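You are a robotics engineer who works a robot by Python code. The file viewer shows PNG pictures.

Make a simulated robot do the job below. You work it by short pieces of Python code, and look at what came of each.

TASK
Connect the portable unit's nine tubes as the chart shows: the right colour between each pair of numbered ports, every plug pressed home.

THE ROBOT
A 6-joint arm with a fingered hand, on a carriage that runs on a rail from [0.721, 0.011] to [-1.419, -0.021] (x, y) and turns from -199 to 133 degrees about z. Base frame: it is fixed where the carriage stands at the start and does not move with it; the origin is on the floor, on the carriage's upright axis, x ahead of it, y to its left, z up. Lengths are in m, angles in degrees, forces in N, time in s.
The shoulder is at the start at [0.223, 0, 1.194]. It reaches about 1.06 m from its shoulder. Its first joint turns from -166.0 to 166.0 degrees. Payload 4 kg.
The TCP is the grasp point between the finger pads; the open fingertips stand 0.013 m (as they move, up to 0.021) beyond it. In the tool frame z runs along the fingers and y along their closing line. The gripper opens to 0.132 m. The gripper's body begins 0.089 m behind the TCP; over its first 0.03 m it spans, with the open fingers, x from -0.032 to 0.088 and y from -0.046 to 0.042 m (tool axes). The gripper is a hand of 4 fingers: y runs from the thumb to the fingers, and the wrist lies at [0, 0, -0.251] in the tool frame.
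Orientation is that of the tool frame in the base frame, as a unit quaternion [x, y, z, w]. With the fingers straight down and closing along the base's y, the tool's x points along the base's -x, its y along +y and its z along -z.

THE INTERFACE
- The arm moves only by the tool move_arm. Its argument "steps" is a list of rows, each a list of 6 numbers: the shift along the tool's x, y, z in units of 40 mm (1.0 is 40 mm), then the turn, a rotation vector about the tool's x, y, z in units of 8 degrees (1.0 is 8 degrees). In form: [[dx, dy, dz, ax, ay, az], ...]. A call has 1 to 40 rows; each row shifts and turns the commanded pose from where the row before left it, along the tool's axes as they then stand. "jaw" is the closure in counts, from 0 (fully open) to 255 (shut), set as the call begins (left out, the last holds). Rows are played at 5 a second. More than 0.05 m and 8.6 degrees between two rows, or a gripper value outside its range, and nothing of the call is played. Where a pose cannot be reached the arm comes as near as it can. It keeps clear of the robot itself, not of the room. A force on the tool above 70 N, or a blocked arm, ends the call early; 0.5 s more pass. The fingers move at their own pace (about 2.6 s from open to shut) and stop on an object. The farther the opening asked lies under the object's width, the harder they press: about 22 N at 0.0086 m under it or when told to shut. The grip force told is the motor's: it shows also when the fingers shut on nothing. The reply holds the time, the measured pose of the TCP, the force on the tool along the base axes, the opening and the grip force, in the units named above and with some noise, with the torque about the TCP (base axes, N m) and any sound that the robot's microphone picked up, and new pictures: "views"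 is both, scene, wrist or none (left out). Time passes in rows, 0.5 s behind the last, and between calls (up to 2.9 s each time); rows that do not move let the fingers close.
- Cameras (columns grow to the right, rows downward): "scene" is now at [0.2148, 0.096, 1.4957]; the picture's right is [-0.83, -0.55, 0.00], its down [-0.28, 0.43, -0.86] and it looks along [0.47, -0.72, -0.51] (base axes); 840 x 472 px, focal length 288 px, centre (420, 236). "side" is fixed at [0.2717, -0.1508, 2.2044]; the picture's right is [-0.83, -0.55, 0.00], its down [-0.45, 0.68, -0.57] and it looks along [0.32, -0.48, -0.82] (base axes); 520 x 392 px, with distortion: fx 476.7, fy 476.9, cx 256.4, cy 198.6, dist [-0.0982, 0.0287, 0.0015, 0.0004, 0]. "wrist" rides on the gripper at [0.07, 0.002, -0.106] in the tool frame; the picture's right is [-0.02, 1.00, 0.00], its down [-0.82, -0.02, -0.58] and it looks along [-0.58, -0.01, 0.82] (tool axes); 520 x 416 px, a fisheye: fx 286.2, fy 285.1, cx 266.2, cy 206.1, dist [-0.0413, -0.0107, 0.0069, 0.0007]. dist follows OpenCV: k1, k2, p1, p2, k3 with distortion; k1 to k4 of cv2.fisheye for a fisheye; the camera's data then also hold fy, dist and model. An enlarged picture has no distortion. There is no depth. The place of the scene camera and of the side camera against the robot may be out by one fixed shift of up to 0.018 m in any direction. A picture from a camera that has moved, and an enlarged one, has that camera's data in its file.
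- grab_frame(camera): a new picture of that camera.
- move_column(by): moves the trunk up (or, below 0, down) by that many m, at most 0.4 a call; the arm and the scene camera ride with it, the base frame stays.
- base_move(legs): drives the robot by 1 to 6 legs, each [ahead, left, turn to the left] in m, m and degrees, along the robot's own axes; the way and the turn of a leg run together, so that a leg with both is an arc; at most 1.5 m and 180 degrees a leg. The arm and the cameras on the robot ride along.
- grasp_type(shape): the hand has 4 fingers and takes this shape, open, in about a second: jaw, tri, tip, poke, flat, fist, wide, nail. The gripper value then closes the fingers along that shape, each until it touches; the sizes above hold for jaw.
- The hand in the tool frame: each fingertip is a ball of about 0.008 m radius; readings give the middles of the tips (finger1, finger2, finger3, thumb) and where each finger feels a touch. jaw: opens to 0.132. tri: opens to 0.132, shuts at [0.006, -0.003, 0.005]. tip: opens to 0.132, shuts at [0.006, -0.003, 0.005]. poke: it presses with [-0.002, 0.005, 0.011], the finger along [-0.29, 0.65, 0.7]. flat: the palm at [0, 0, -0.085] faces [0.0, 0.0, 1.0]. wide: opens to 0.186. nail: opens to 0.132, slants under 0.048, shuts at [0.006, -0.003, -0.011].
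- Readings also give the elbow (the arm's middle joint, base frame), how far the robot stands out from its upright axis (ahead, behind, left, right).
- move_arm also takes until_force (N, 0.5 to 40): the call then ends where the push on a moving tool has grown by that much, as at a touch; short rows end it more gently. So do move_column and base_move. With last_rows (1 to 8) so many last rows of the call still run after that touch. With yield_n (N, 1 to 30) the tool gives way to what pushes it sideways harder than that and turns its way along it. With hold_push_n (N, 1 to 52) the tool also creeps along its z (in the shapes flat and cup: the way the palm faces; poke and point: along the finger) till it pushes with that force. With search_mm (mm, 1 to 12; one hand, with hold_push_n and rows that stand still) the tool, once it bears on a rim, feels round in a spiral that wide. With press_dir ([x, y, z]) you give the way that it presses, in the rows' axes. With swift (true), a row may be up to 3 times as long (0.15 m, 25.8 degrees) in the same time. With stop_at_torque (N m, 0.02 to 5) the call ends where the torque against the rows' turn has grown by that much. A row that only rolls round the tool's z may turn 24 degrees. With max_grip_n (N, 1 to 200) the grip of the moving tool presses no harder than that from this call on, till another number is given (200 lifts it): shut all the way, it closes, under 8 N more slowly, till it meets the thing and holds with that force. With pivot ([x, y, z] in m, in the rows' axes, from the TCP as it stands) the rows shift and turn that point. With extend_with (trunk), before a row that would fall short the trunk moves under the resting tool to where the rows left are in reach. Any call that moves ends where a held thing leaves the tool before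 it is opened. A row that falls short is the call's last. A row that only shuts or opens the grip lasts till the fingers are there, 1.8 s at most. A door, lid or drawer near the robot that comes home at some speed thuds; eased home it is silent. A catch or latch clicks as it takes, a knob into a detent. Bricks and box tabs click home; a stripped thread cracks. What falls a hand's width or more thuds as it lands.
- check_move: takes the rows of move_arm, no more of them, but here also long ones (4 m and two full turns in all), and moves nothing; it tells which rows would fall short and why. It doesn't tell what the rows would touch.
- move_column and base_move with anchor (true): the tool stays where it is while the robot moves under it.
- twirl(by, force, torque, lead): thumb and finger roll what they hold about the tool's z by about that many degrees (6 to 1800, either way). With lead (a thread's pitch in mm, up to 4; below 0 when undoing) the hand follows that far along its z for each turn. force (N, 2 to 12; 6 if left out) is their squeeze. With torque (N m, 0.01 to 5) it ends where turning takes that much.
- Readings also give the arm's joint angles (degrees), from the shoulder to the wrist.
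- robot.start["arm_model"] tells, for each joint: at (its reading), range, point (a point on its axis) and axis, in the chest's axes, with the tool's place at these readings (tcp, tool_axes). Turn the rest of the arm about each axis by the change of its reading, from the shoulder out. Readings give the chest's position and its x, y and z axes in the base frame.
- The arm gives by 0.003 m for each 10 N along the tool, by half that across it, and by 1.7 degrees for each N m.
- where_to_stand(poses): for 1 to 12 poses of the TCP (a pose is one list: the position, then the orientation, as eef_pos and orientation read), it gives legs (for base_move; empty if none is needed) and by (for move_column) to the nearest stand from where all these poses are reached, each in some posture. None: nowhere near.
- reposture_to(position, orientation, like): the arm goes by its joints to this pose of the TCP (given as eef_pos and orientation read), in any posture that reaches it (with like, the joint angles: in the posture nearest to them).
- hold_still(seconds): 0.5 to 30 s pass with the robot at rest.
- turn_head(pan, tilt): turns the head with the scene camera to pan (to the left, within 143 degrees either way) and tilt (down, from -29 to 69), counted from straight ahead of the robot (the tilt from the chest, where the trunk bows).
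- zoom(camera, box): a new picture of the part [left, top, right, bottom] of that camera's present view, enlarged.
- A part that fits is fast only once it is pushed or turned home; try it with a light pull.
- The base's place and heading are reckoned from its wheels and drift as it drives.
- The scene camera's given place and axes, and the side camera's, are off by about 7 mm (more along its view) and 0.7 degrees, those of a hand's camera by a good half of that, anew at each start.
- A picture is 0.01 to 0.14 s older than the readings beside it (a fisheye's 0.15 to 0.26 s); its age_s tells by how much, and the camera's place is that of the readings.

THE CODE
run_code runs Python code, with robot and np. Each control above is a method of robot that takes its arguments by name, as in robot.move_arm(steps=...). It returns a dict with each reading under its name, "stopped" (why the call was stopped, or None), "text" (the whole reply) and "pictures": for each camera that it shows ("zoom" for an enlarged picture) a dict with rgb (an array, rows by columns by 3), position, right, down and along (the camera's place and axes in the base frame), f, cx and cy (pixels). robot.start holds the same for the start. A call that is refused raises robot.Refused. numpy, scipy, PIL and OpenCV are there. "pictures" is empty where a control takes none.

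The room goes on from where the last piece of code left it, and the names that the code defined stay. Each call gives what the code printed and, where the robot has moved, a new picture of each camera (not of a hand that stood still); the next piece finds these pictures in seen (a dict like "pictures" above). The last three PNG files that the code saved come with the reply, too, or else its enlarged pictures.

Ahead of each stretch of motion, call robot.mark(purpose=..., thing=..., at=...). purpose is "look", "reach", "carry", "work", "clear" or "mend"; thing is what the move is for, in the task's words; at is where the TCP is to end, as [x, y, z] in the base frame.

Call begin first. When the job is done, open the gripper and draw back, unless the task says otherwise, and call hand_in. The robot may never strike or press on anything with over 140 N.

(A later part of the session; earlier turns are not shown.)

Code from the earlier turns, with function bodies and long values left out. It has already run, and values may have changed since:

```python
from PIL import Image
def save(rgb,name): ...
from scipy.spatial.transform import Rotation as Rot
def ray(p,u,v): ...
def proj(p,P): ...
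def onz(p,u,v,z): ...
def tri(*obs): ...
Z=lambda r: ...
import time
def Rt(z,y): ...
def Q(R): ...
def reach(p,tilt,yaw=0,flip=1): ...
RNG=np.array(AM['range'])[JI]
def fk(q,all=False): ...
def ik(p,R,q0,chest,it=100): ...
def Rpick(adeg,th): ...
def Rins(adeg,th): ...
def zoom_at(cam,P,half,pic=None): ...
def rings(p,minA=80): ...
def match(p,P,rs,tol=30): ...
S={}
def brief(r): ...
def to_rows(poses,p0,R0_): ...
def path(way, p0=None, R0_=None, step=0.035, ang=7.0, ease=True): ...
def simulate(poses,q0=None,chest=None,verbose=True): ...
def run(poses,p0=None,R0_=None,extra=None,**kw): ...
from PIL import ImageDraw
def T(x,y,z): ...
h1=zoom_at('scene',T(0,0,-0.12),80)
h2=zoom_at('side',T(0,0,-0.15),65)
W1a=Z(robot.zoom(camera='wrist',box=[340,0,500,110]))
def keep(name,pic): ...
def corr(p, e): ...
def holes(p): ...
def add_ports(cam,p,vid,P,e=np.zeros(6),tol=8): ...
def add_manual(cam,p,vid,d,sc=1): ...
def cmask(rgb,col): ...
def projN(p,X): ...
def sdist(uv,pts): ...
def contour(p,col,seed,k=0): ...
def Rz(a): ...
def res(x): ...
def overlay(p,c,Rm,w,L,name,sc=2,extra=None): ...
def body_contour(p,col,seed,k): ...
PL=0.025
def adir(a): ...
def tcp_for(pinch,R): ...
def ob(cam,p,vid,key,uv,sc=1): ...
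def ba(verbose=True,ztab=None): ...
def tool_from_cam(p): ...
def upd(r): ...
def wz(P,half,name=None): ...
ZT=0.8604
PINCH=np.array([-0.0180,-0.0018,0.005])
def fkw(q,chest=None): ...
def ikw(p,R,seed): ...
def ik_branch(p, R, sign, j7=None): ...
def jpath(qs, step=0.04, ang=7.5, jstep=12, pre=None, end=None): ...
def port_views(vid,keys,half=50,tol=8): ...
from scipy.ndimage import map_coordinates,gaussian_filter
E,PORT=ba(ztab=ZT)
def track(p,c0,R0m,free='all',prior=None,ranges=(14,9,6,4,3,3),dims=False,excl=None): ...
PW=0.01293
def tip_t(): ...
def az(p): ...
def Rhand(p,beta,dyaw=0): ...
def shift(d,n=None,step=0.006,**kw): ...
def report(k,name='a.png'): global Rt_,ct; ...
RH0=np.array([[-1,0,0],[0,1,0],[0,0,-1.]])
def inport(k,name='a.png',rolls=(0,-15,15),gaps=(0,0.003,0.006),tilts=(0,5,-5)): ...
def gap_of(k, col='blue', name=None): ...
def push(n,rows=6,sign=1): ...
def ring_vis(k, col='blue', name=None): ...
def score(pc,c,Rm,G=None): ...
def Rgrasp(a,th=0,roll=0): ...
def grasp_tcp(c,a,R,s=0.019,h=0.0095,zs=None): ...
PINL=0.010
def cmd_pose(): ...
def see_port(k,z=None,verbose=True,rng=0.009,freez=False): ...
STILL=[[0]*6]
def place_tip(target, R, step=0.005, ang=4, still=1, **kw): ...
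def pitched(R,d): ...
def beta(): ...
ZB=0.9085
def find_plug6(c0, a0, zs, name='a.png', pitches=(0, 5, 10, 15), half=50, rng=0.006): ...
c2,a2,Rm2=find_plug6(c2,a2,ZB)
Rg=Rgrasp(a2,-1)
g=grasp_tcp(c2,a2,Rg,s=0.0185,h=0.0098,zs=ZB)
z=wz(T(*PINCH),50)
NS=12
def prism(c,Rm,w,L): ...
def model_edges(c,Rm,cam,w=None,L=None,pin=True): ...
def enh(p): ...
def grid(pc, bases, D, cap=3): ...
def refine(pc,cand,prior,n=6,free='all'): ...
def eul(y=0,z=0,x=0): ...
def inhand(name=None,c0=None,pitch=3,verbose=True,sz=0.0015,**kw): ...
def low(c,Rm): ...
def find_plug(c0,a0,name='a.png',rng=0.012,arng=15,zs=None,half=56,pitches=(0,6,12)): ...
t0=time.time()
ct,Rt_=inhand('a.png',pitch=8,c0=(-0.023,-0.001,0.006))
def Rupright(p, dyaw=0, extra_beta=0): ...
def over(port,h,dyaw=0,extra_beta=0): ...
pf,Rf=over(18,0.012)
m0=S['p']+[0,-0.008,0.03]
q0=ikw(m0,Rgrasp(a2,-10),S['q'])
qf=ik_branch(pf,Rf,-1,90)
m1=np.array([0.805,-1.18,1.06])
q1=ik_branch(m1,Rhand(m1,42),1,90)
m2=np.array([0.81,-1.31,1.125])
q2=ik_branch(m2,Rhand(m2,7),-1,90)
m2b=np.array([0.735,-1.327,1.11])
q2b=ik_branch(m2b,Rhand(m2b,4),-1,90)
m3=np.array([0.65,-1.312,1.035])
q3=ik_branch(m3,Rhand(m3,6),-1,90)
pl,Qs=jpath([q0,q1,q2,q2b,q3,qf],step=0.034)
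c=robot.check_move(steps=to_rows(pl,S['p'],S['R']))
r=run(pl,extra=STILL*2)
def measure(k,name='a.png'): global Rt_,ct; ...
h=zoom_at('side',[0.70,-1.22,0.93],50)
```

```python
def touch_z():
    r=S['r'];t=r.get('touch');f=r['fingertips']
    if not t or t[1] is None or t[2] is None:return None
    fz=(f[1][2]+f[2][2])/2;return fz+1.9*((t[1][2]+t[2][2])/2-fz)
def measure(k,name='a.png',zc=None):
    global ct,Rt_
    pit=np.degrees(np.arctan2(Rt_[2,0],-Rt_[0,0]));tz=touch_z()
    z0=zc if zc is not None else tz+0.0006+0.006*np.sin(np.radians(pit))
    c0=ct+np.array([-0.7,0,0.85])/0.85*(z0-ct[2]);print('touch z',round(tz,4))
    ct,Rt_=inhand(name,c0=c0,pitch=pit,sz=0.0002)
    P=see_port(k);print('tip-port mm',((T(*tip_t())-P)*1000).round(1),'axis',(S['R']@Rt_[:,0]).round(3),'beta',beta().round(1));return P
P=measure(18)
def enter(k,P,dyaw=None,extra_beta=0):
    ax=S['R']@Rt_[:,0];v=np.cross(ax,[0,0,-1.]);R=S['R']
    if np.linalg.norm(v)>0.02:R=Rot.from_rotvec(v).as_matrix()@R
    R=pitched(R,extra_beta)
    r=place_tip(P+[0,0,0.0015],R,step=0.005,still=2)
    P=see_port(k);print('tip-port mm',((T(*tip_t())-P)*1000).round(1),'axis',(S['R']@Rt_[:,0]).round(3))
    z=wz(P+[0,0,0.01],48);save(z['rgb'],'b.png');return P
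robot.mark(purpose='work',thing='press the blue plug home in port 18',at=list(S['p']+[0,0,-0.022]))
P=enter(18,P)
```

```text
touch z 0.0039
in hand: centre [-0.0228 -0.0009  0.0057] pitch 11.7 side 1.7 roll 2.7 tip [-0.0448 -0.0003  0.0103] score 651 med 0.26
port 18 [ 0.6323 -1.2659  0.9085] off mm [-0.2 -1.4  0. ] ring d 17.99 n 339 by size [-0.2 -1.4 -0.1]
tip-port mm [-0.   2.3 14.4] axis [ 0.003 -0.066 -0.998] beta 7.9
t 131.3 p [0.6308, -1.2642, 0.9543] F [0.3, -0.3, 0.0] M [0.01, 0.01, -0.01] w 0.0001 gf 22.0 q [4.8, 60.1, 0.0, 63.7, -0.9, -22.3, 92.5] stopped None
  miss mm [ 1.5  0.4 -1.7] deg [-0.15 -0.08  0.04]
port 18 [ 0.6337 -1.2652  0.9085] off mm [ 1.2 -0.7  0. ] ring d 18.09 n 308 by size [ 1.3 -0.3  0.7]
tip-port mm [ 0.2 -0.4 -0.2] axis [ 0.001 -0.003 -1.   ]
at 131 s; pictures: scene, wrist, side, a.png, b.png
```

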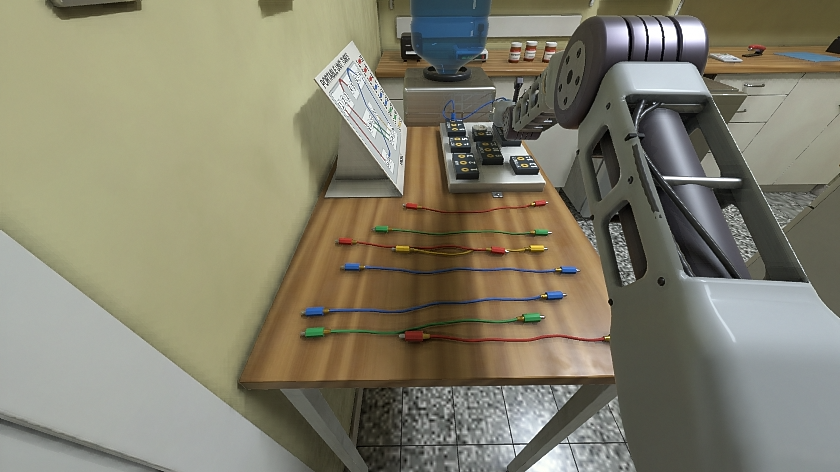

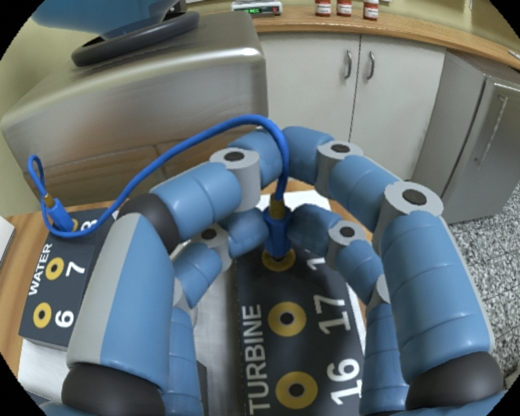

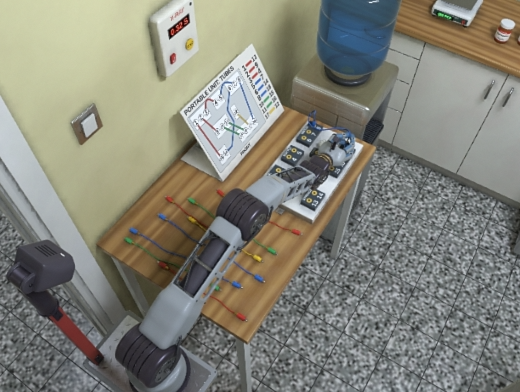

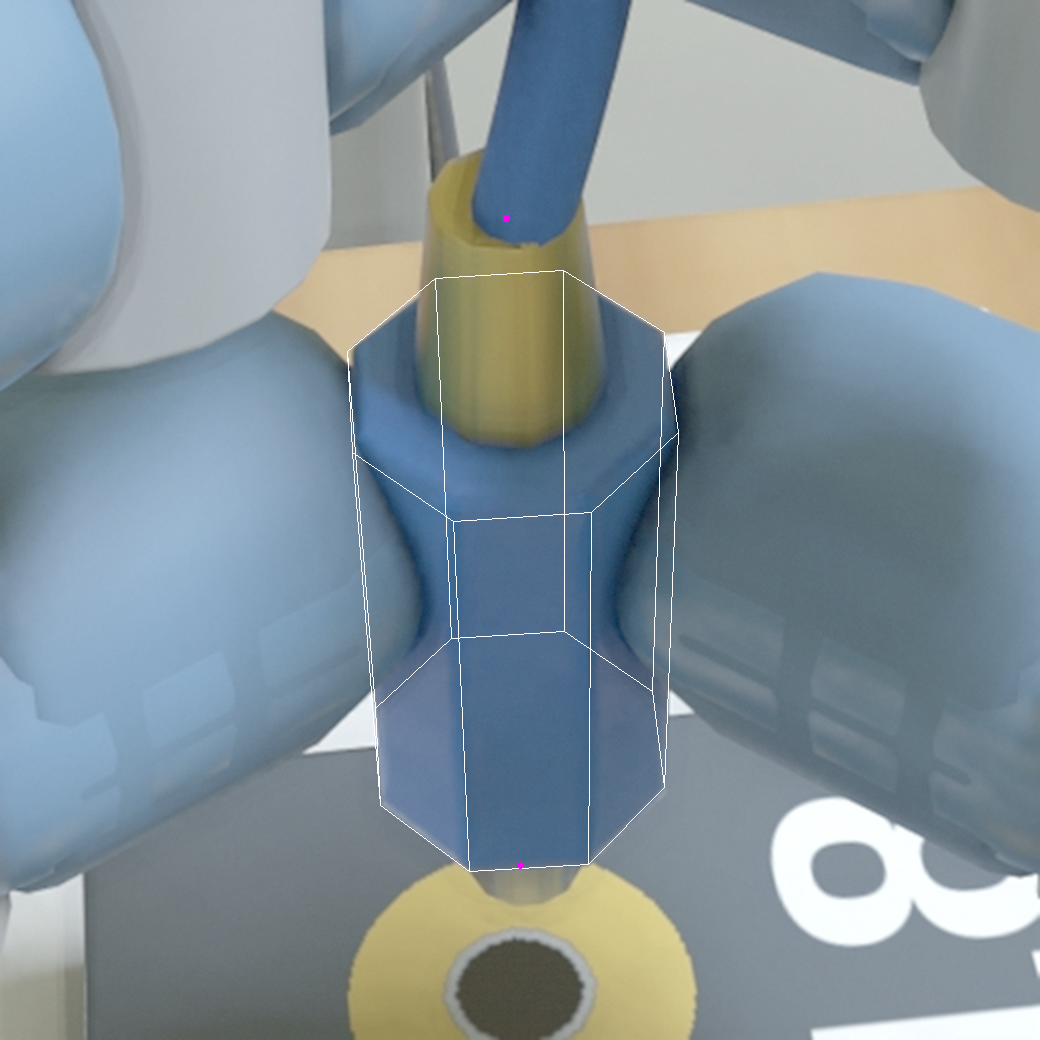

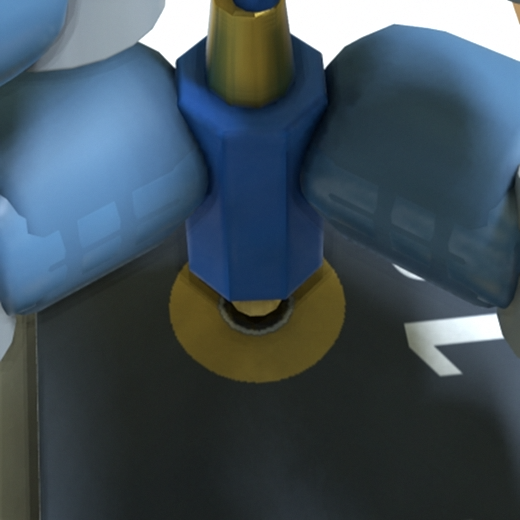

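```python
r=push(16,9);ring_vis(18,name='a.png');print(r['fingertips'],r.get('touch'))
```

```text
t 133.3 p [0.6322, -1.2642, 0.9435] F [-0.3, 2.1, 14.6] M [0.02, 0.02, -0.01] w 0.0001 gf 21.5 q [4.8, 61.2, 0.0, 63.8, -0.8, -24.1, 92.4] stopped None
  mean [-0.05, 0.67, 9.81] heard snap
ring showing mm 3.38 [3.  3.2 3.4 3.4 3.4 3.  4. ]
[[0.0174, 0.0053, 0.0062], [-0.0177, 0.0118, 0.004], [-0.0182, -0.0102, 0.0043], [0.0182, -0.0017, 0.0035]] [None, [-0.0187, 0.0083, 0.0041], [-0.0179, -0.0056, 0.0041], None]
at 133 s; pictures: scene, wrist, side, a.png
```

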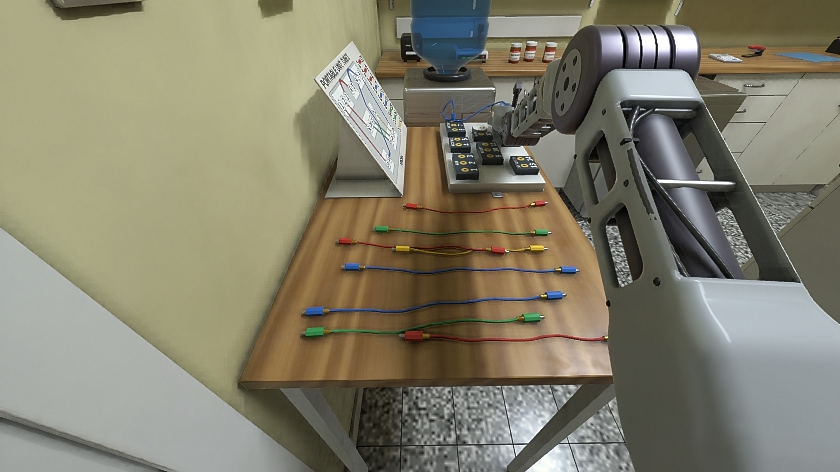

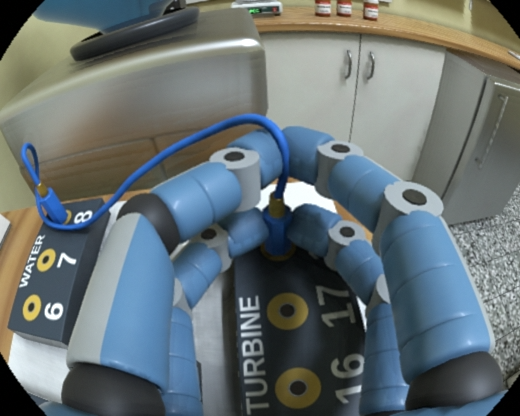

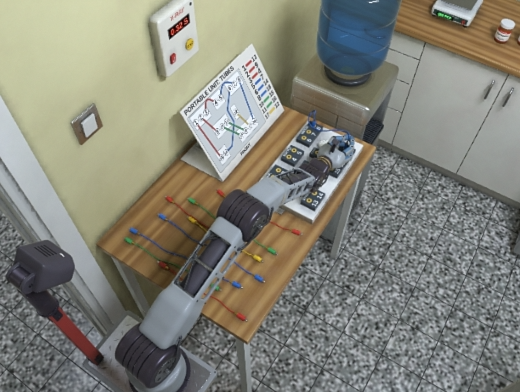

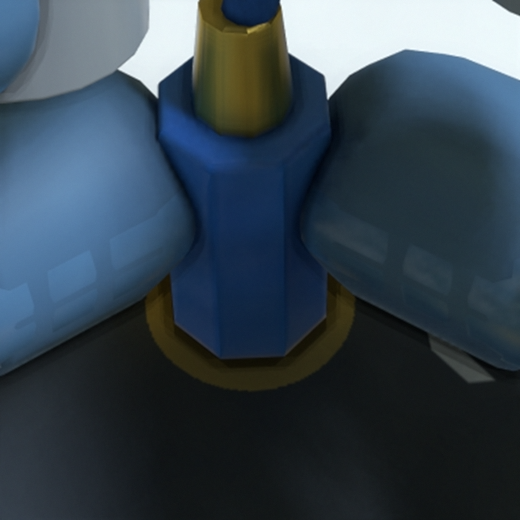

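```python
def release(k,col='blue',jaw=205):
    cp=cmd_pose();d=S['p']-cp;print('spring mm',(d*1000).round(1))
    robot.mark(purpose='clear',thing=col+' plug in port %d'%k,at=list(S['p']))
    r=shift([d[0]*0.5,d[1]*0.5,d[2]-0.0015],n=1)
    r=upd(robot.move_arm(steps=STILL*3,jaw=jaw));brief(r);print('heard',r.get('heard'))
    if col!='yellow':ring_vis(k,col,name='a.png')
    else:save(wz(PORT[k]+[0,0,0.008],43)['rgb'],'a.png')
release(18)
tp,tR=tool_from_cam(W1a)
ims=[]
for p_,cam in ((h1,'scene'),(h2,'side')):
    pc=corr(p_,E[cam]);B=np.array([[x,y,z] for x in (-0.035,-0.054) for y in (-0.009,0.005) for z in (-0.133,-0.164)])
    uv=projN(pc,tp+B@tR.T);c=uv.mean(0);sc=6;x0,y0=int(c[0]-60),int(c[1]-60)
    im=Image.fromarray(p_['rgb']).crop((x0,y0,x0+120,y0+120)).resize((720,720),Image.LANCZOS);d=ImageDraw.Draw(im);uv=(uv-[x0,y0])*sc
    for i in range(8):
        for b in (1,2,4):
            if i&b==0:d.line([*uv[i],*uv[i|b]],fill='red')
    ims.append(np.array(im))
    print(cam,pc['f']/np.linalg.norm(tp-pc['position'])*sc/1000,'px per mm',projN(pc,tp+(np.array([[0.0169,0.0265,0.0058],[-0.0183,0.0253,0.0051],[-0.0173,-0.0256,0.0054],[0.0176,-0.0259,0.0046]])+[0,-0.0018,0])@tR.T)*2)
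save(np.hstack(ims),'b.png')
```

```text
spring mm [ 0.3 -0.1  9.6]
t 133.9 p [0.6311, -1.2645, 0.9448] F [1.9, -0.8, 3.3] M [-0.01, -0.04, -0.01] w 0.0001 gf 22.5 q [4.9, 60.9, 0.0, 63.8, -1.0, -23.3, 92.5] stopped None
  moved mm [-0.8 -1.  -0.6] asked [ 0.1 -0.   8.1]
t 135.2 p [0.632, -1.2644, 0.9417] F [-0.3, -0.9, 0.6] M [0.0, -0.03, 0.02] w 0.0267 gf 0.1 q [4.9, 61.1, 0.0, 63.8, -0.9, -23.3, 92.5] stopped None
heard None
ring showing mm 3.55 [3.2 3.4 3.5 3.6 3.5 3.1 3.7]
scene 7.616073281906644 px per mm [[850.4393 751.7317]
 [944.3502 707.6261]
 [994.1633 767.06  ]
 [894.8685 810.846 ]]
side 6.590484083812023 px per mm [[657.266  627.7345]
 [718.6677 633.0516]
 [666.3108 711.2225]
 [602.3867 704.4565]]
at 135 s; pictures: scene, wrist, side, a.png, b.png
```

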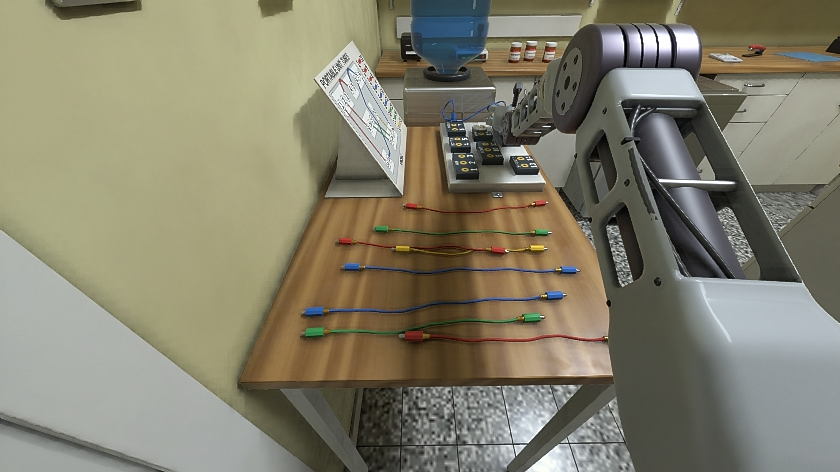

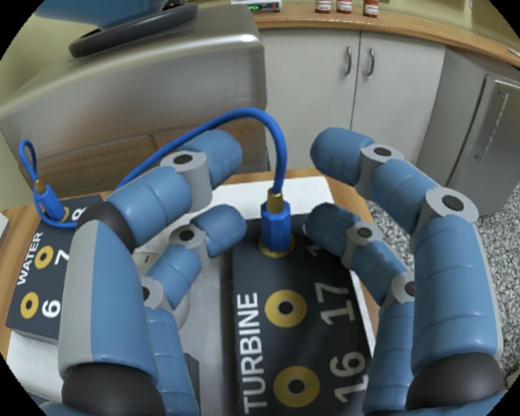

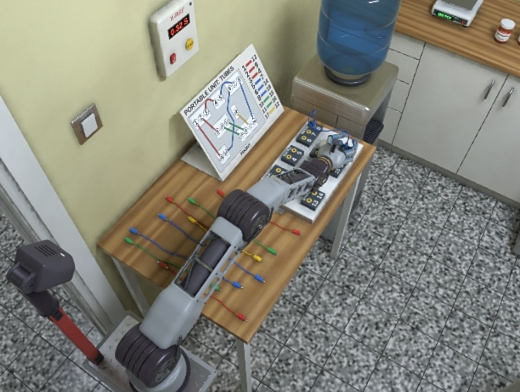

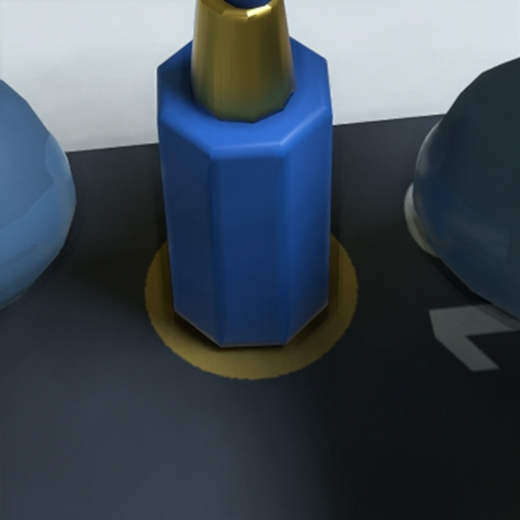

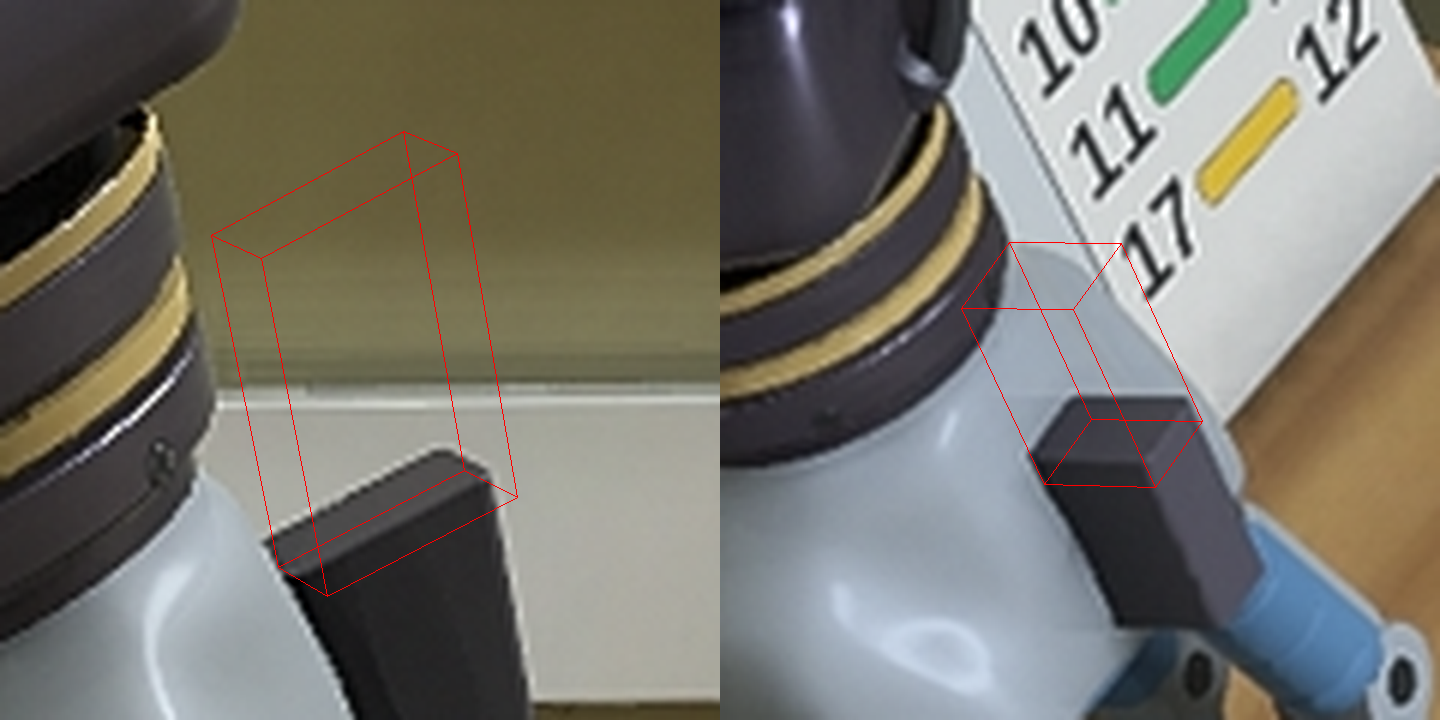

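```python
import inspect
print({k:np.round(v,4).tolist() for k,v in PORT.items()})
print(S['r']['text'][:2500])
a=robot.grab_frame(camera='scene')['pictures']['scene'];b=robot.grab_frame(camera='side')['pictures']['side'];c=robot.grab_frame(camera='wrist')['pictures']['wrist']
save(a['rgb'],'a.png');save(b['rgb'],'b.png');save(c['rgb'],'c.png')
```

```text
{1: [0.778, -0.9751, 0.9085], 2: [0.7787, -1.0112, 0.9085], 3: [0.7794, -1.0473, 0.9085], 4: [0.7808, -1.1194, 0.9085], 5: [0.7814, -1.1552, 0.9085], 6: [0.7828, -1.2271, 0.9085], 7: [0.7834, -1.263, 0.9085], 8: [0.7842, -1.2991, 0.9085], 9: [0.7031, -1.0488, 0.9085], 10: [0.7038, -1.085, 0.9085], 11: [0.7045, -1.1211, 0.9085], 12: [0.7059, -1.1932, 0.9085], 13: [0.626, -0.9964, 0.9085], 14: [0.6261, -1.0324, 0.9085], 15: [0.6308, -1.157, 0.9085], 16: [0.6314, -1.193, 0.9085], 17: [0.632, -1.229, 0.9085], 18: [0.6325, -1.2645, 0.9085], 'b3tf': [0.6117, -0.8378, 0.8732], 'b3tr': [0.6364, -0.8332, 0.8731], 'g2tf': [0.624, -0.786, 0.8732], 'r3tf': [0.5962, -0.8916, 0.8732], 'screw': [0.6994, -0.9305, 0.8665]}
time: 135.2
eef_pos: [0.632, -1.2644, 0.9417]
orientation: [-0.521, 0.573, -0.439, -0.455]
wrist_force: [-0.3, -0.9, 0.6]
mean force: [0.67, -0.02, 1.37]
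moment: [0.0, -0.03, 0.02]
gripper_width: 0.0267
finger_force: 0.1
shape: tip
fingertips: [[0.0178, 0.0215, 0.0054], [-0.0187, 0.0204, 0.0052], [-0.0179, -0.0212, 0.0047], [0.0179, -0.0206, 0.0055]]
joint angles: [4.9, 61.1, 0.0, 63.8, -0.9, -23.3, 92.5]
elbow: [0.6726, -0.6888, 1.175]
joints allow a turn about the tool's z of: [80.0, -260.0]
trunk travel left (down, up): [-0.319, 0.309]
robot x, y, heading: [0.6954, 0.0099, -89.2]
stands out: [1.296, 0.3, 0.255, 2.346]
chest position: [0.6999, -0.2985, 1.004]
chest axes: [[0.0118, -0.9999, 0.0], [0.9999, 0.0118, 0.0], [0.0, 0.0, 1.0]]
head pan, tilt: [0.0, 42.1]
at 135 s; pictures: a.png, b.png, c.png
```

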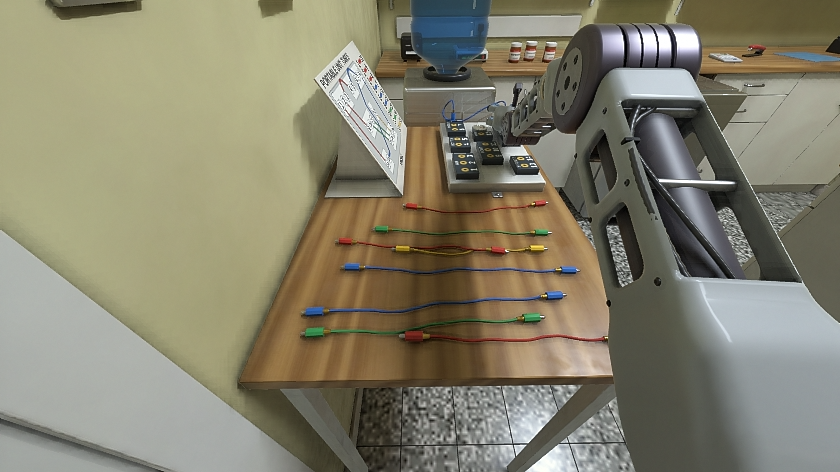

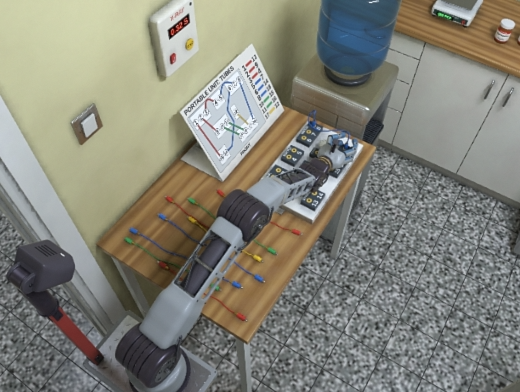

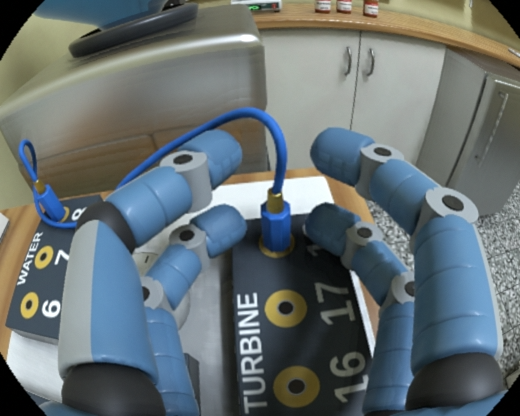

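```python
sc=robot.grab_frame(camera='scene')['pictures']['scene']
z1=Z(robot.zoom(camera='scene',box=[380,215,560,290]));save(z1['rgb'],'a.png')
z2=Z(robot.zoom(camera='scene',box=[400,80,600,210]));save(z2['rgb'],'b.png')
z3=Z(robot.zoom(camera='side',box=[240,100,390,230]));save(z3['rgb'],'c.png')
print(z1['rgb'].shape,z2['rgb'].shape)
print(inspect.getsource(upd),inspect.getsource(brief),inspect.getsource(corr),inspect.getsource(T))
```

```text
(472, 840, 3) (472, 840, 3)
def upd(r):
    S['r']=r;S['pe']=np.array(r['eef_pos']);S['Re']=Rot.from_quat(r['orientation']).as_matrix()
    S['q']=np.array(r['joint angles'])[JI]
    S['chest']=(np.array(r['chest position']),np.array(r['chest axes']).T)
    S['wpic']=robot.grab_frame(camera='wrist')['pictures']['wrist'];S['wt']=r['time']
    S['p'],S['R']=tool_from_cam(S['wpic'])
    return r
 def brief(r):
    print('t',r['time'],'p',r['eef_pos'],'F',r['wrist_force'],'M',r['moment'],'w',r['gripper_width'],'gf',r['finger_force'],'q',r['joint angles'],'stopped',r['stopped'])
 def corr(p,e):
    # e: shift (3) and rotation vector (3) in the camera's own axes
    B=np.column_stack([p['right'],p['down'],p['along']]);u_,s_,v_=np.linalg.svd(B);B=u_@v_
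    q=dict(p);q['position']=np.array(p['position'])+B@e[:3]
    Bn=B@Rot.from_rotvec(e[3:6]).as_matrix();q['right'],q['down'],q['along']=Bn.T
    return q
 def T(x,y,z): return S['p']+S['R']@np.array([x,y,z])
at 135 s; pictures: a.png, b.png, c.png
```

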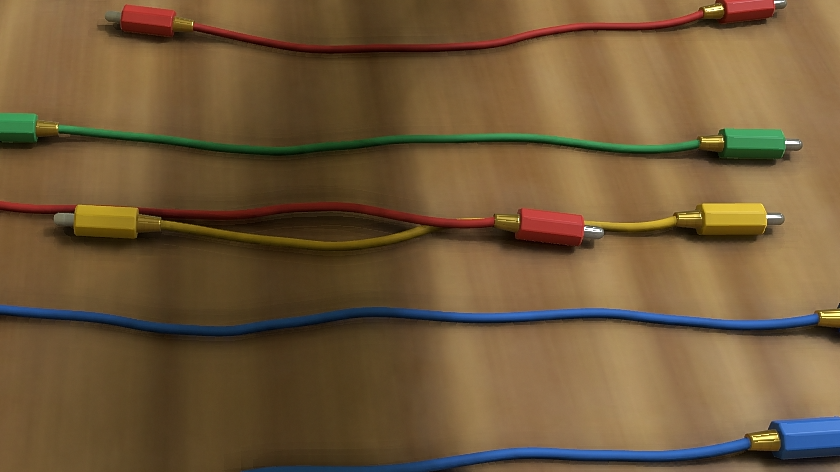

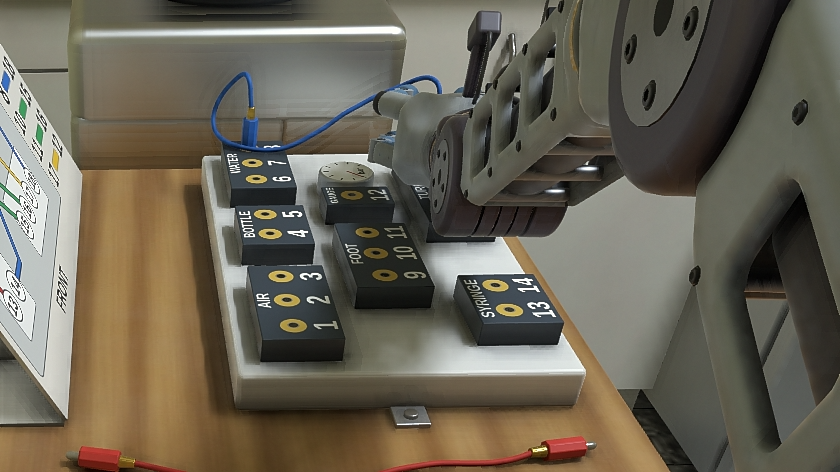

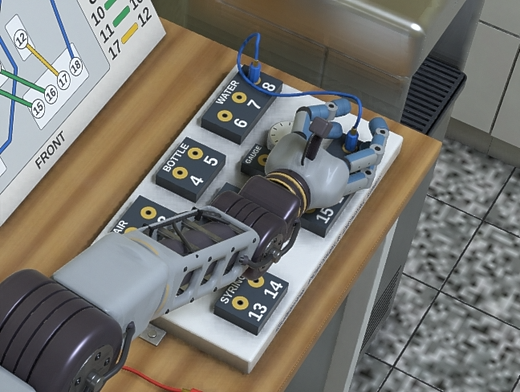

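```python
print(RNG)
def quat(R):return [float(v) for v in Rot.from_matrix(R).as_quat()]
for y in (-1.05,-1.06,-1.07,-1.08,-1.10,-1.13):
    R=Rgrasp(90,0);p=grasp_tcp([0.70,y,0],90,R,zs=ZB)
    w=robot.where_to_stand(poses=[[float(v) for v in p]+quat(R)])
    print(y,p.round(3),{k:v for k,v in w.items() if k in('legs','by','text')})
```

```text
[[-164.  164.]
 [ -84.  118.]
 [   2.  147.]
 [-164.  164.]
 [-115.  115.]
 [-172.  172.]]
-1.05 [ 0.698 -1.074  0.923] {'text': 'legs: None\nby: None', 'legs': None, 'by': None}
-1.06 [ 0.698 -1.084  0.923] {'text': 'legs: None\nby: None', 'legs': None, 'by': None}
-1.07 [ 0.698 -1.094  0.923] {'text': 'legs: None\nby: None', 'legs': None, 'by': None}
-1.08 [ 0.698 -1.104  0.923] {'text': 'legs: None\nby: None', 'legs': None, 'by': None}
-1.1 [ 0.698 -1.124  0.923] {'text': 'legs: None\nby: None', 'legs': None, 'by': None}
-1.13 [ 0.698 -1.154  0.923] {'text': 'legs: None\nby: None', 'legs': None, 'by': None}
at 135 s; pictures: scene, wrist, side
```

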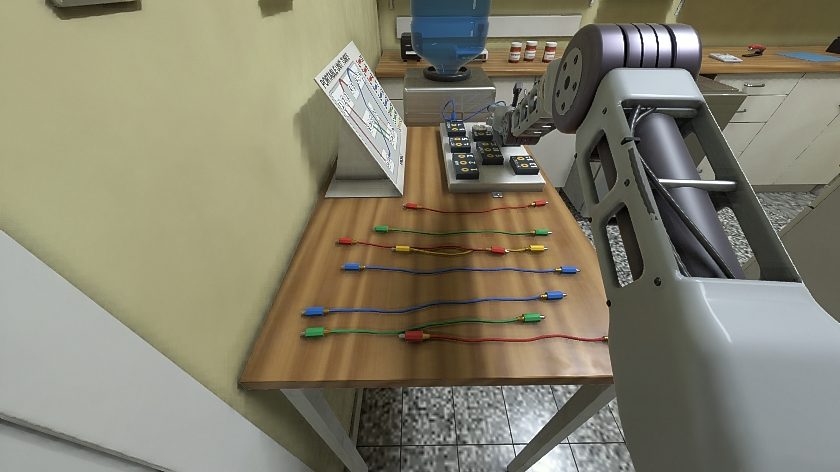

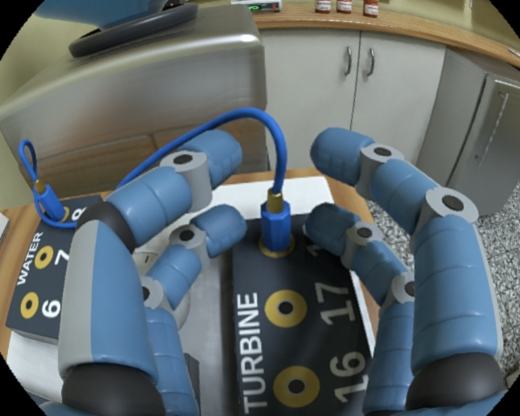

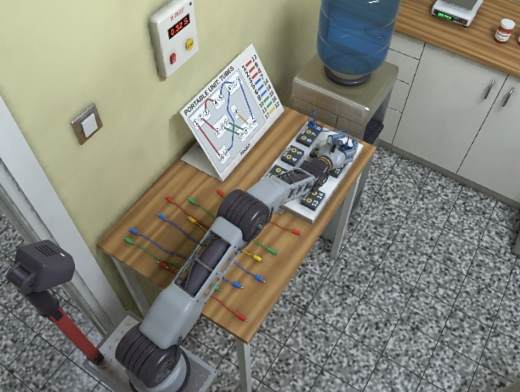

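```python
pc=corr(z1,E['scene'])
for n,(u,v) in dict(yn=(731,219),yn_tip=(784,219),yn_sl=(676,219),rn=(551,228),rn_tip=(603,233),rn_sl=(494,221),cross=(445,225),yf=(106,221),g2=(752,144),g2_tip=(802,145)).items():
    print(n,onz(pc,u,v,ZT+0.0065).round(4))
```

```text
yn [ 0.6589 -0.74    0.8669]
yn_tip [ 0.6366 -0.7401  0.8669]
yn_sl [ 0.682  -0.74    0.8669]
rn [ 0.7357 -0.7345  0.8669]
rn_tip [ 0.7145 -0.7316  0.8669]
rn_sl [ 0.7588 -0.7385  0.8669]
cross [ 0.7798 -0.7361  0.8669]
yf [ 0.9226 -0.7381  0.8669]
g2 [ 0.6356 -0.7878  0.8669]
g2_tip [ 0.6135 -0.7872  0.8669]
at 135 s; pictures: none, as the robot has not moved
```

```python
def show(poses,Qs,k=1):
    for (p,R),q in list(zip(poses,Qs))[::k]:
        print(np.round(p,3),'b %.0f'%np.degrees(np.arcsin(-R[2,2])),np.round(q,0))
cY=np.array([0.659,-0.740,ZT+0.0065]);aY=180
Rg=Rgrasp(aY,0);pg=grasp_tcp(cY,aY,Rg)
p1=S['p']+[0,0.03,0.025];q1=ikw(p1,S['R'],S['q'])
p2=np.array([0.645,-1.13,1.02]);q2=ik_branch(p2,Rhand(p2,22),-1,90)
qh=ik_branch(pg+[0,0,0.05],Rg,1,0)
print(q1,q2,qh)
p3=np.array([0.66,-0.92,1.02]);R3=Rhand(p3,58)@Rot.from_euler('z',-45,degrees=True).as_matrix();q3=ik_branch(p3,R3,1,45);print(q3)
poses,Qs=jpath([q1,q2,q3,qh]);show(poses,Qs)
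simulate(poses)
```

```text
[  5.0172  54.8507  72.6592  -1.0742 -25.8725  92.6225] [  4.4536  36.4239  92.9025  -0.0113 -17.33    90.0097] [  2.792   14.1855 119.1686   0.0048  46.6435  -2.1192]
[  4.3489  15.4128 107.2081   0.0095  25.3764  44.992 ]
[ 0.631 -1.256  0.951] b 11 [  5.  59.  67.  -1. -24.  93.]
[ 0.632 -1.235  0.969] b 12 [  5.  55.  73.  -1. -26.  93.]
[ 0.635 -1.203  0.99 ] b 14 [  5.  49.  80.  -1. -25.  92.]
[ 0.641 -1.167  1.005] b 18 [  5.  42.  87.  -0. -22.  91.]
[ 0.646 -1.131  1.021] b 22 [  4.  37.  93.  -0. -17.  90.]
[ 0.648 -1.096  1.037] b 27 [  4.  31.  97.  -0. -11.  86.]
[ 0.65  -1.067  1.046] b 31 [ 4. 27. 99.  0. -5. 81.]
[ 0.652 -1.04   1.051] b 36 [  4.  24. 101.   0.   1.  75.]
[ 0.654 -1.016  1.052] b 40 [  4.  21. 102.   0.   7.  69.]
[ 0.655 -0.992  1.05 ] b 44 [  4.  19. 103.   0.  12.  63.]
[ 0.657 -0.968  1.045] b 49 [  4.  17. 105.   0.  17.  57.]
[ 0.659 -0.945  1.036] b 53 [  4.  16. 106.   0.  21.  51.]
[ 0.66  -0.921  1.021] b 58 [  4.  15. 107.   0.  25.  45.]
[ 0.662 -0.898  1.004] b 62 [  4.  15. 109.   0.  29.  40.]
[ 0.665 -0.874  0.989] b 67 [  4.  15. 110.   0.  32.  34.]
[ 0.668 -0.85   0.975] b 71 [  4.  15. 112.   0.  35.  28.]
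[ 0.671 -0.827  0.962] b 76 [  4.  15. 113.   0.  38.  22.]
[ 0.674 -0.804  0.951] b 80 [  4.  14. 115.   0.  41.  17.]
[ 0.677 -0.782  0.942] b 84 [  3.  14. 116.   0.  43.  10.]
[ 0.68  -0.761  0.933] b 87 [  3.  14. 118.   0.  45.   4.]
[ 0.683 -0.747  0.927] b 89 [  3.  14. 119.   0.  46.  -0.]
[ 0.684 -0.742  0.925] b 90 [  3.  14. 119.   0.  47.  -2.]
n 22 ok True err 0.0 
 min [  3.  14.  64.  -2. -26.  -2.] max [  5.  61. 119.   1.  47.  93.] maxstep [0. 6. 8. 2. 6. 7.] end [  3.  14. 119.   0.  47.  -2.]
at 135 s; pictures: none, as the robot has not moved
```

```python
robot.mark(purpose='reach',thing='yellow tube, first plug',at=[float(v) for v in pg])
r=run(poses,extra=STILL*2,jaw=205)
cY,aY=find_plug(cY,aY,'a.png',rng=0.008,arng=9,pitches=(0,))
```

```text
t 140.1 p [0.6861, -0.7423, 0.9256] F [0.1, -0.2, 0.2] M [0.0, -0.01, 0.0] w 0.0267 gf 0.0 q [2.7, 14.1, 0.0, 119.1, 0.2, 46.8, -2.1] stopped None
  miss mm [ 0.9 -1.2  0.7] deg [-0.06 -0.1  -0.1 ]
plug at [ 0.6605 -0.7386  0.8668] a 180.4 pin down -0.3 score 494 med 0.31 in tool [-0.024  -0.0044  0.0587]
at 140 s; pictures: scene, wrist, side, a.png
```

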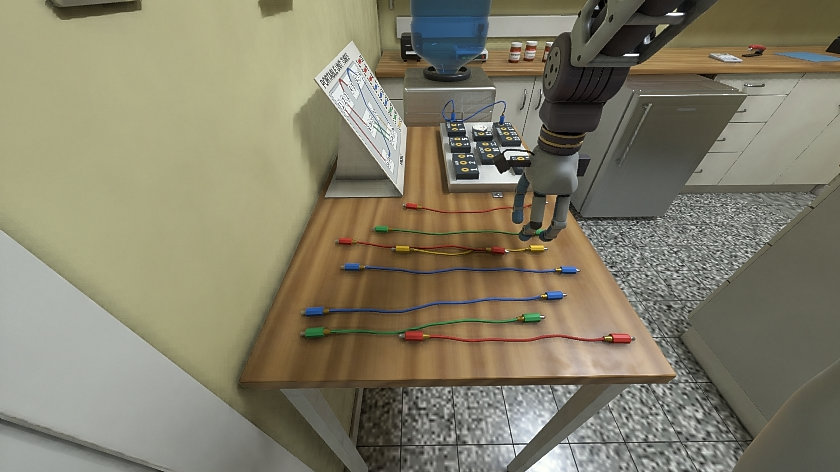

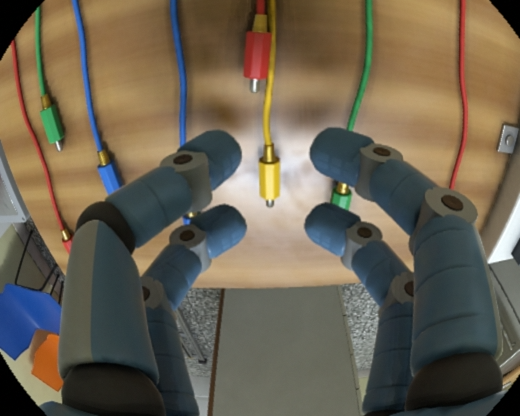

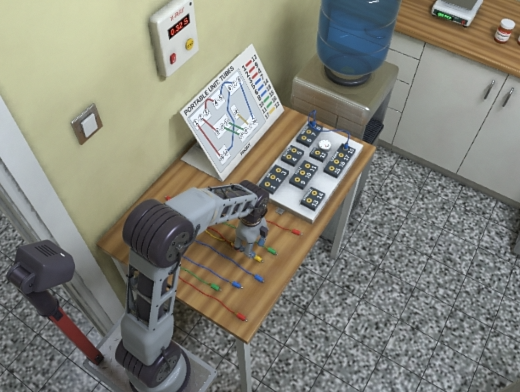

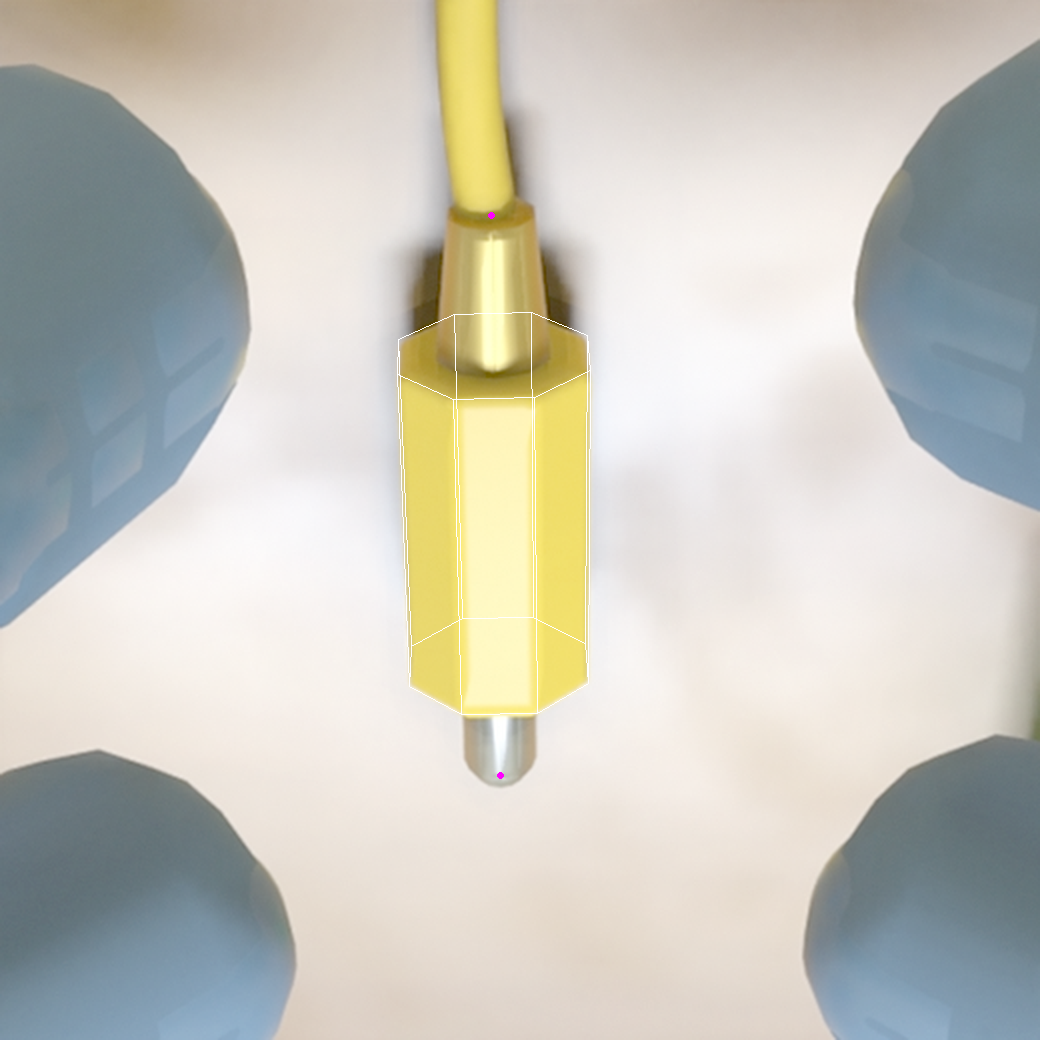

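```python
def pick(c,a,zs=None,th=0,roll=0,s=0.019,h=0.0082,jaw0=None):
    R=Rgrasp(a,th,roll);p=grasp_tcp(c,a,R,s=s,h=h,zs=zs)
    ps=path([(p+[0,0,0.008],R)],step=0.018,ang=5,ease=False)+[(p+[0,0,0.003],R),(p,R)]
    kw={} if jaw0 is None else dict(jaw=jaw0)
    r=run(ps,extra=STILL*1,**kw);print('pinch height',round(T(*PINCH)[2]-(ZT if zs is None else zs),4));return r
def close():
    r=upd(robot.move_arm(steps=STILL*5,jaw=255));brief(r);print('tips',r['fingertips'],'touch',r.get('touch'));return r
r=pick(cY,aY)
```

```text
t 141.4 p [0.6861, -0.7402, 0.8745] F [0.6, 0.3, 5.2] M [-0.01, 0.03, 0.03] w 0.0268 gf 0.2 q [2.6, 18.7, 0.0, 122.4, 0.2, 38.9, -2.4] stopped None
  miss mm [-0.7  0.9  0.3] deg [-0.05 -0.04 -0.1 ]
pinch height 0.0085
at 141 s; pictures: scene, wrist, side
```

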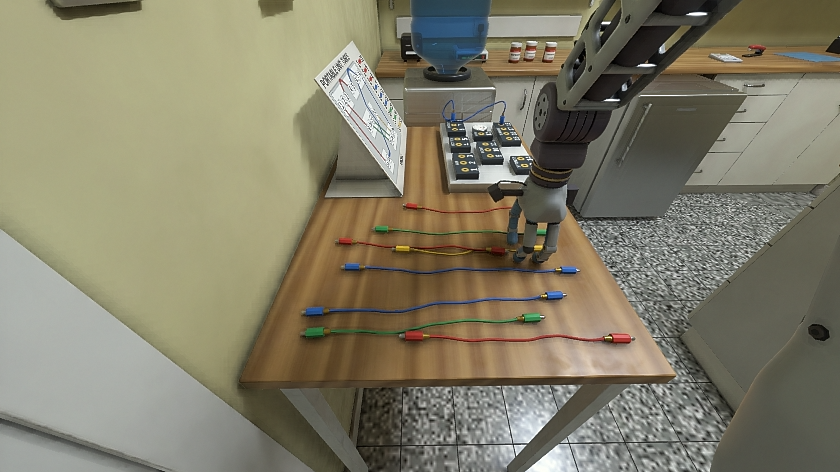

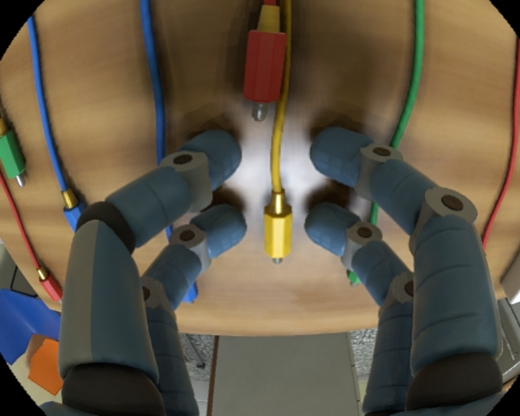

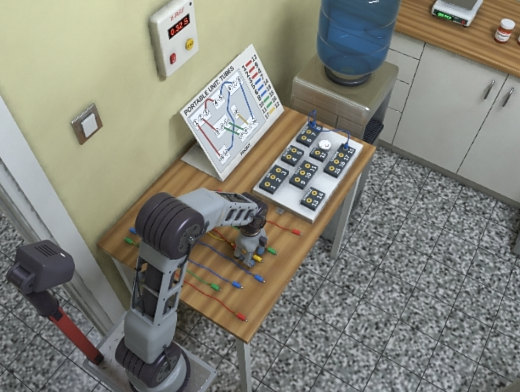

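```python
r=close()
ct,Rt_=inhand('a.png',pitch=1)
print('touch z',touch_z())
```

```text
t 143.5 p [0.6855, -0.7403, 0.8749] F [-0.4, -2.0, 6.5] M [-0.02, -0.05, -0.02] w 0.0002 gf 22.1 q [2.7, 18.7, 0.0, 122.3, 0.4, 38.9, -2.6] stopped None
tips [[0.0178, 0.0052, 0.0064], [-0.0183, 0.0104, 0.0047], [-0.018, -0.0125, 0.0044], [0.0182, -0.002, 0.005]] touch [None, [-0.0181, 0.0058, 0.0054], [-0.0194, -0.0067, 0.0065], None]
in hand: centre [-0.0245 -0.0027  0.0084] pitch -1.2 side -2.1 roll -6.5 tip [-0.047  -0.0035  0.0079] score 647 med 0.28
touch z 0.007210000000000001
at 144 s; pictures: scene, wrist, side, a.png
```

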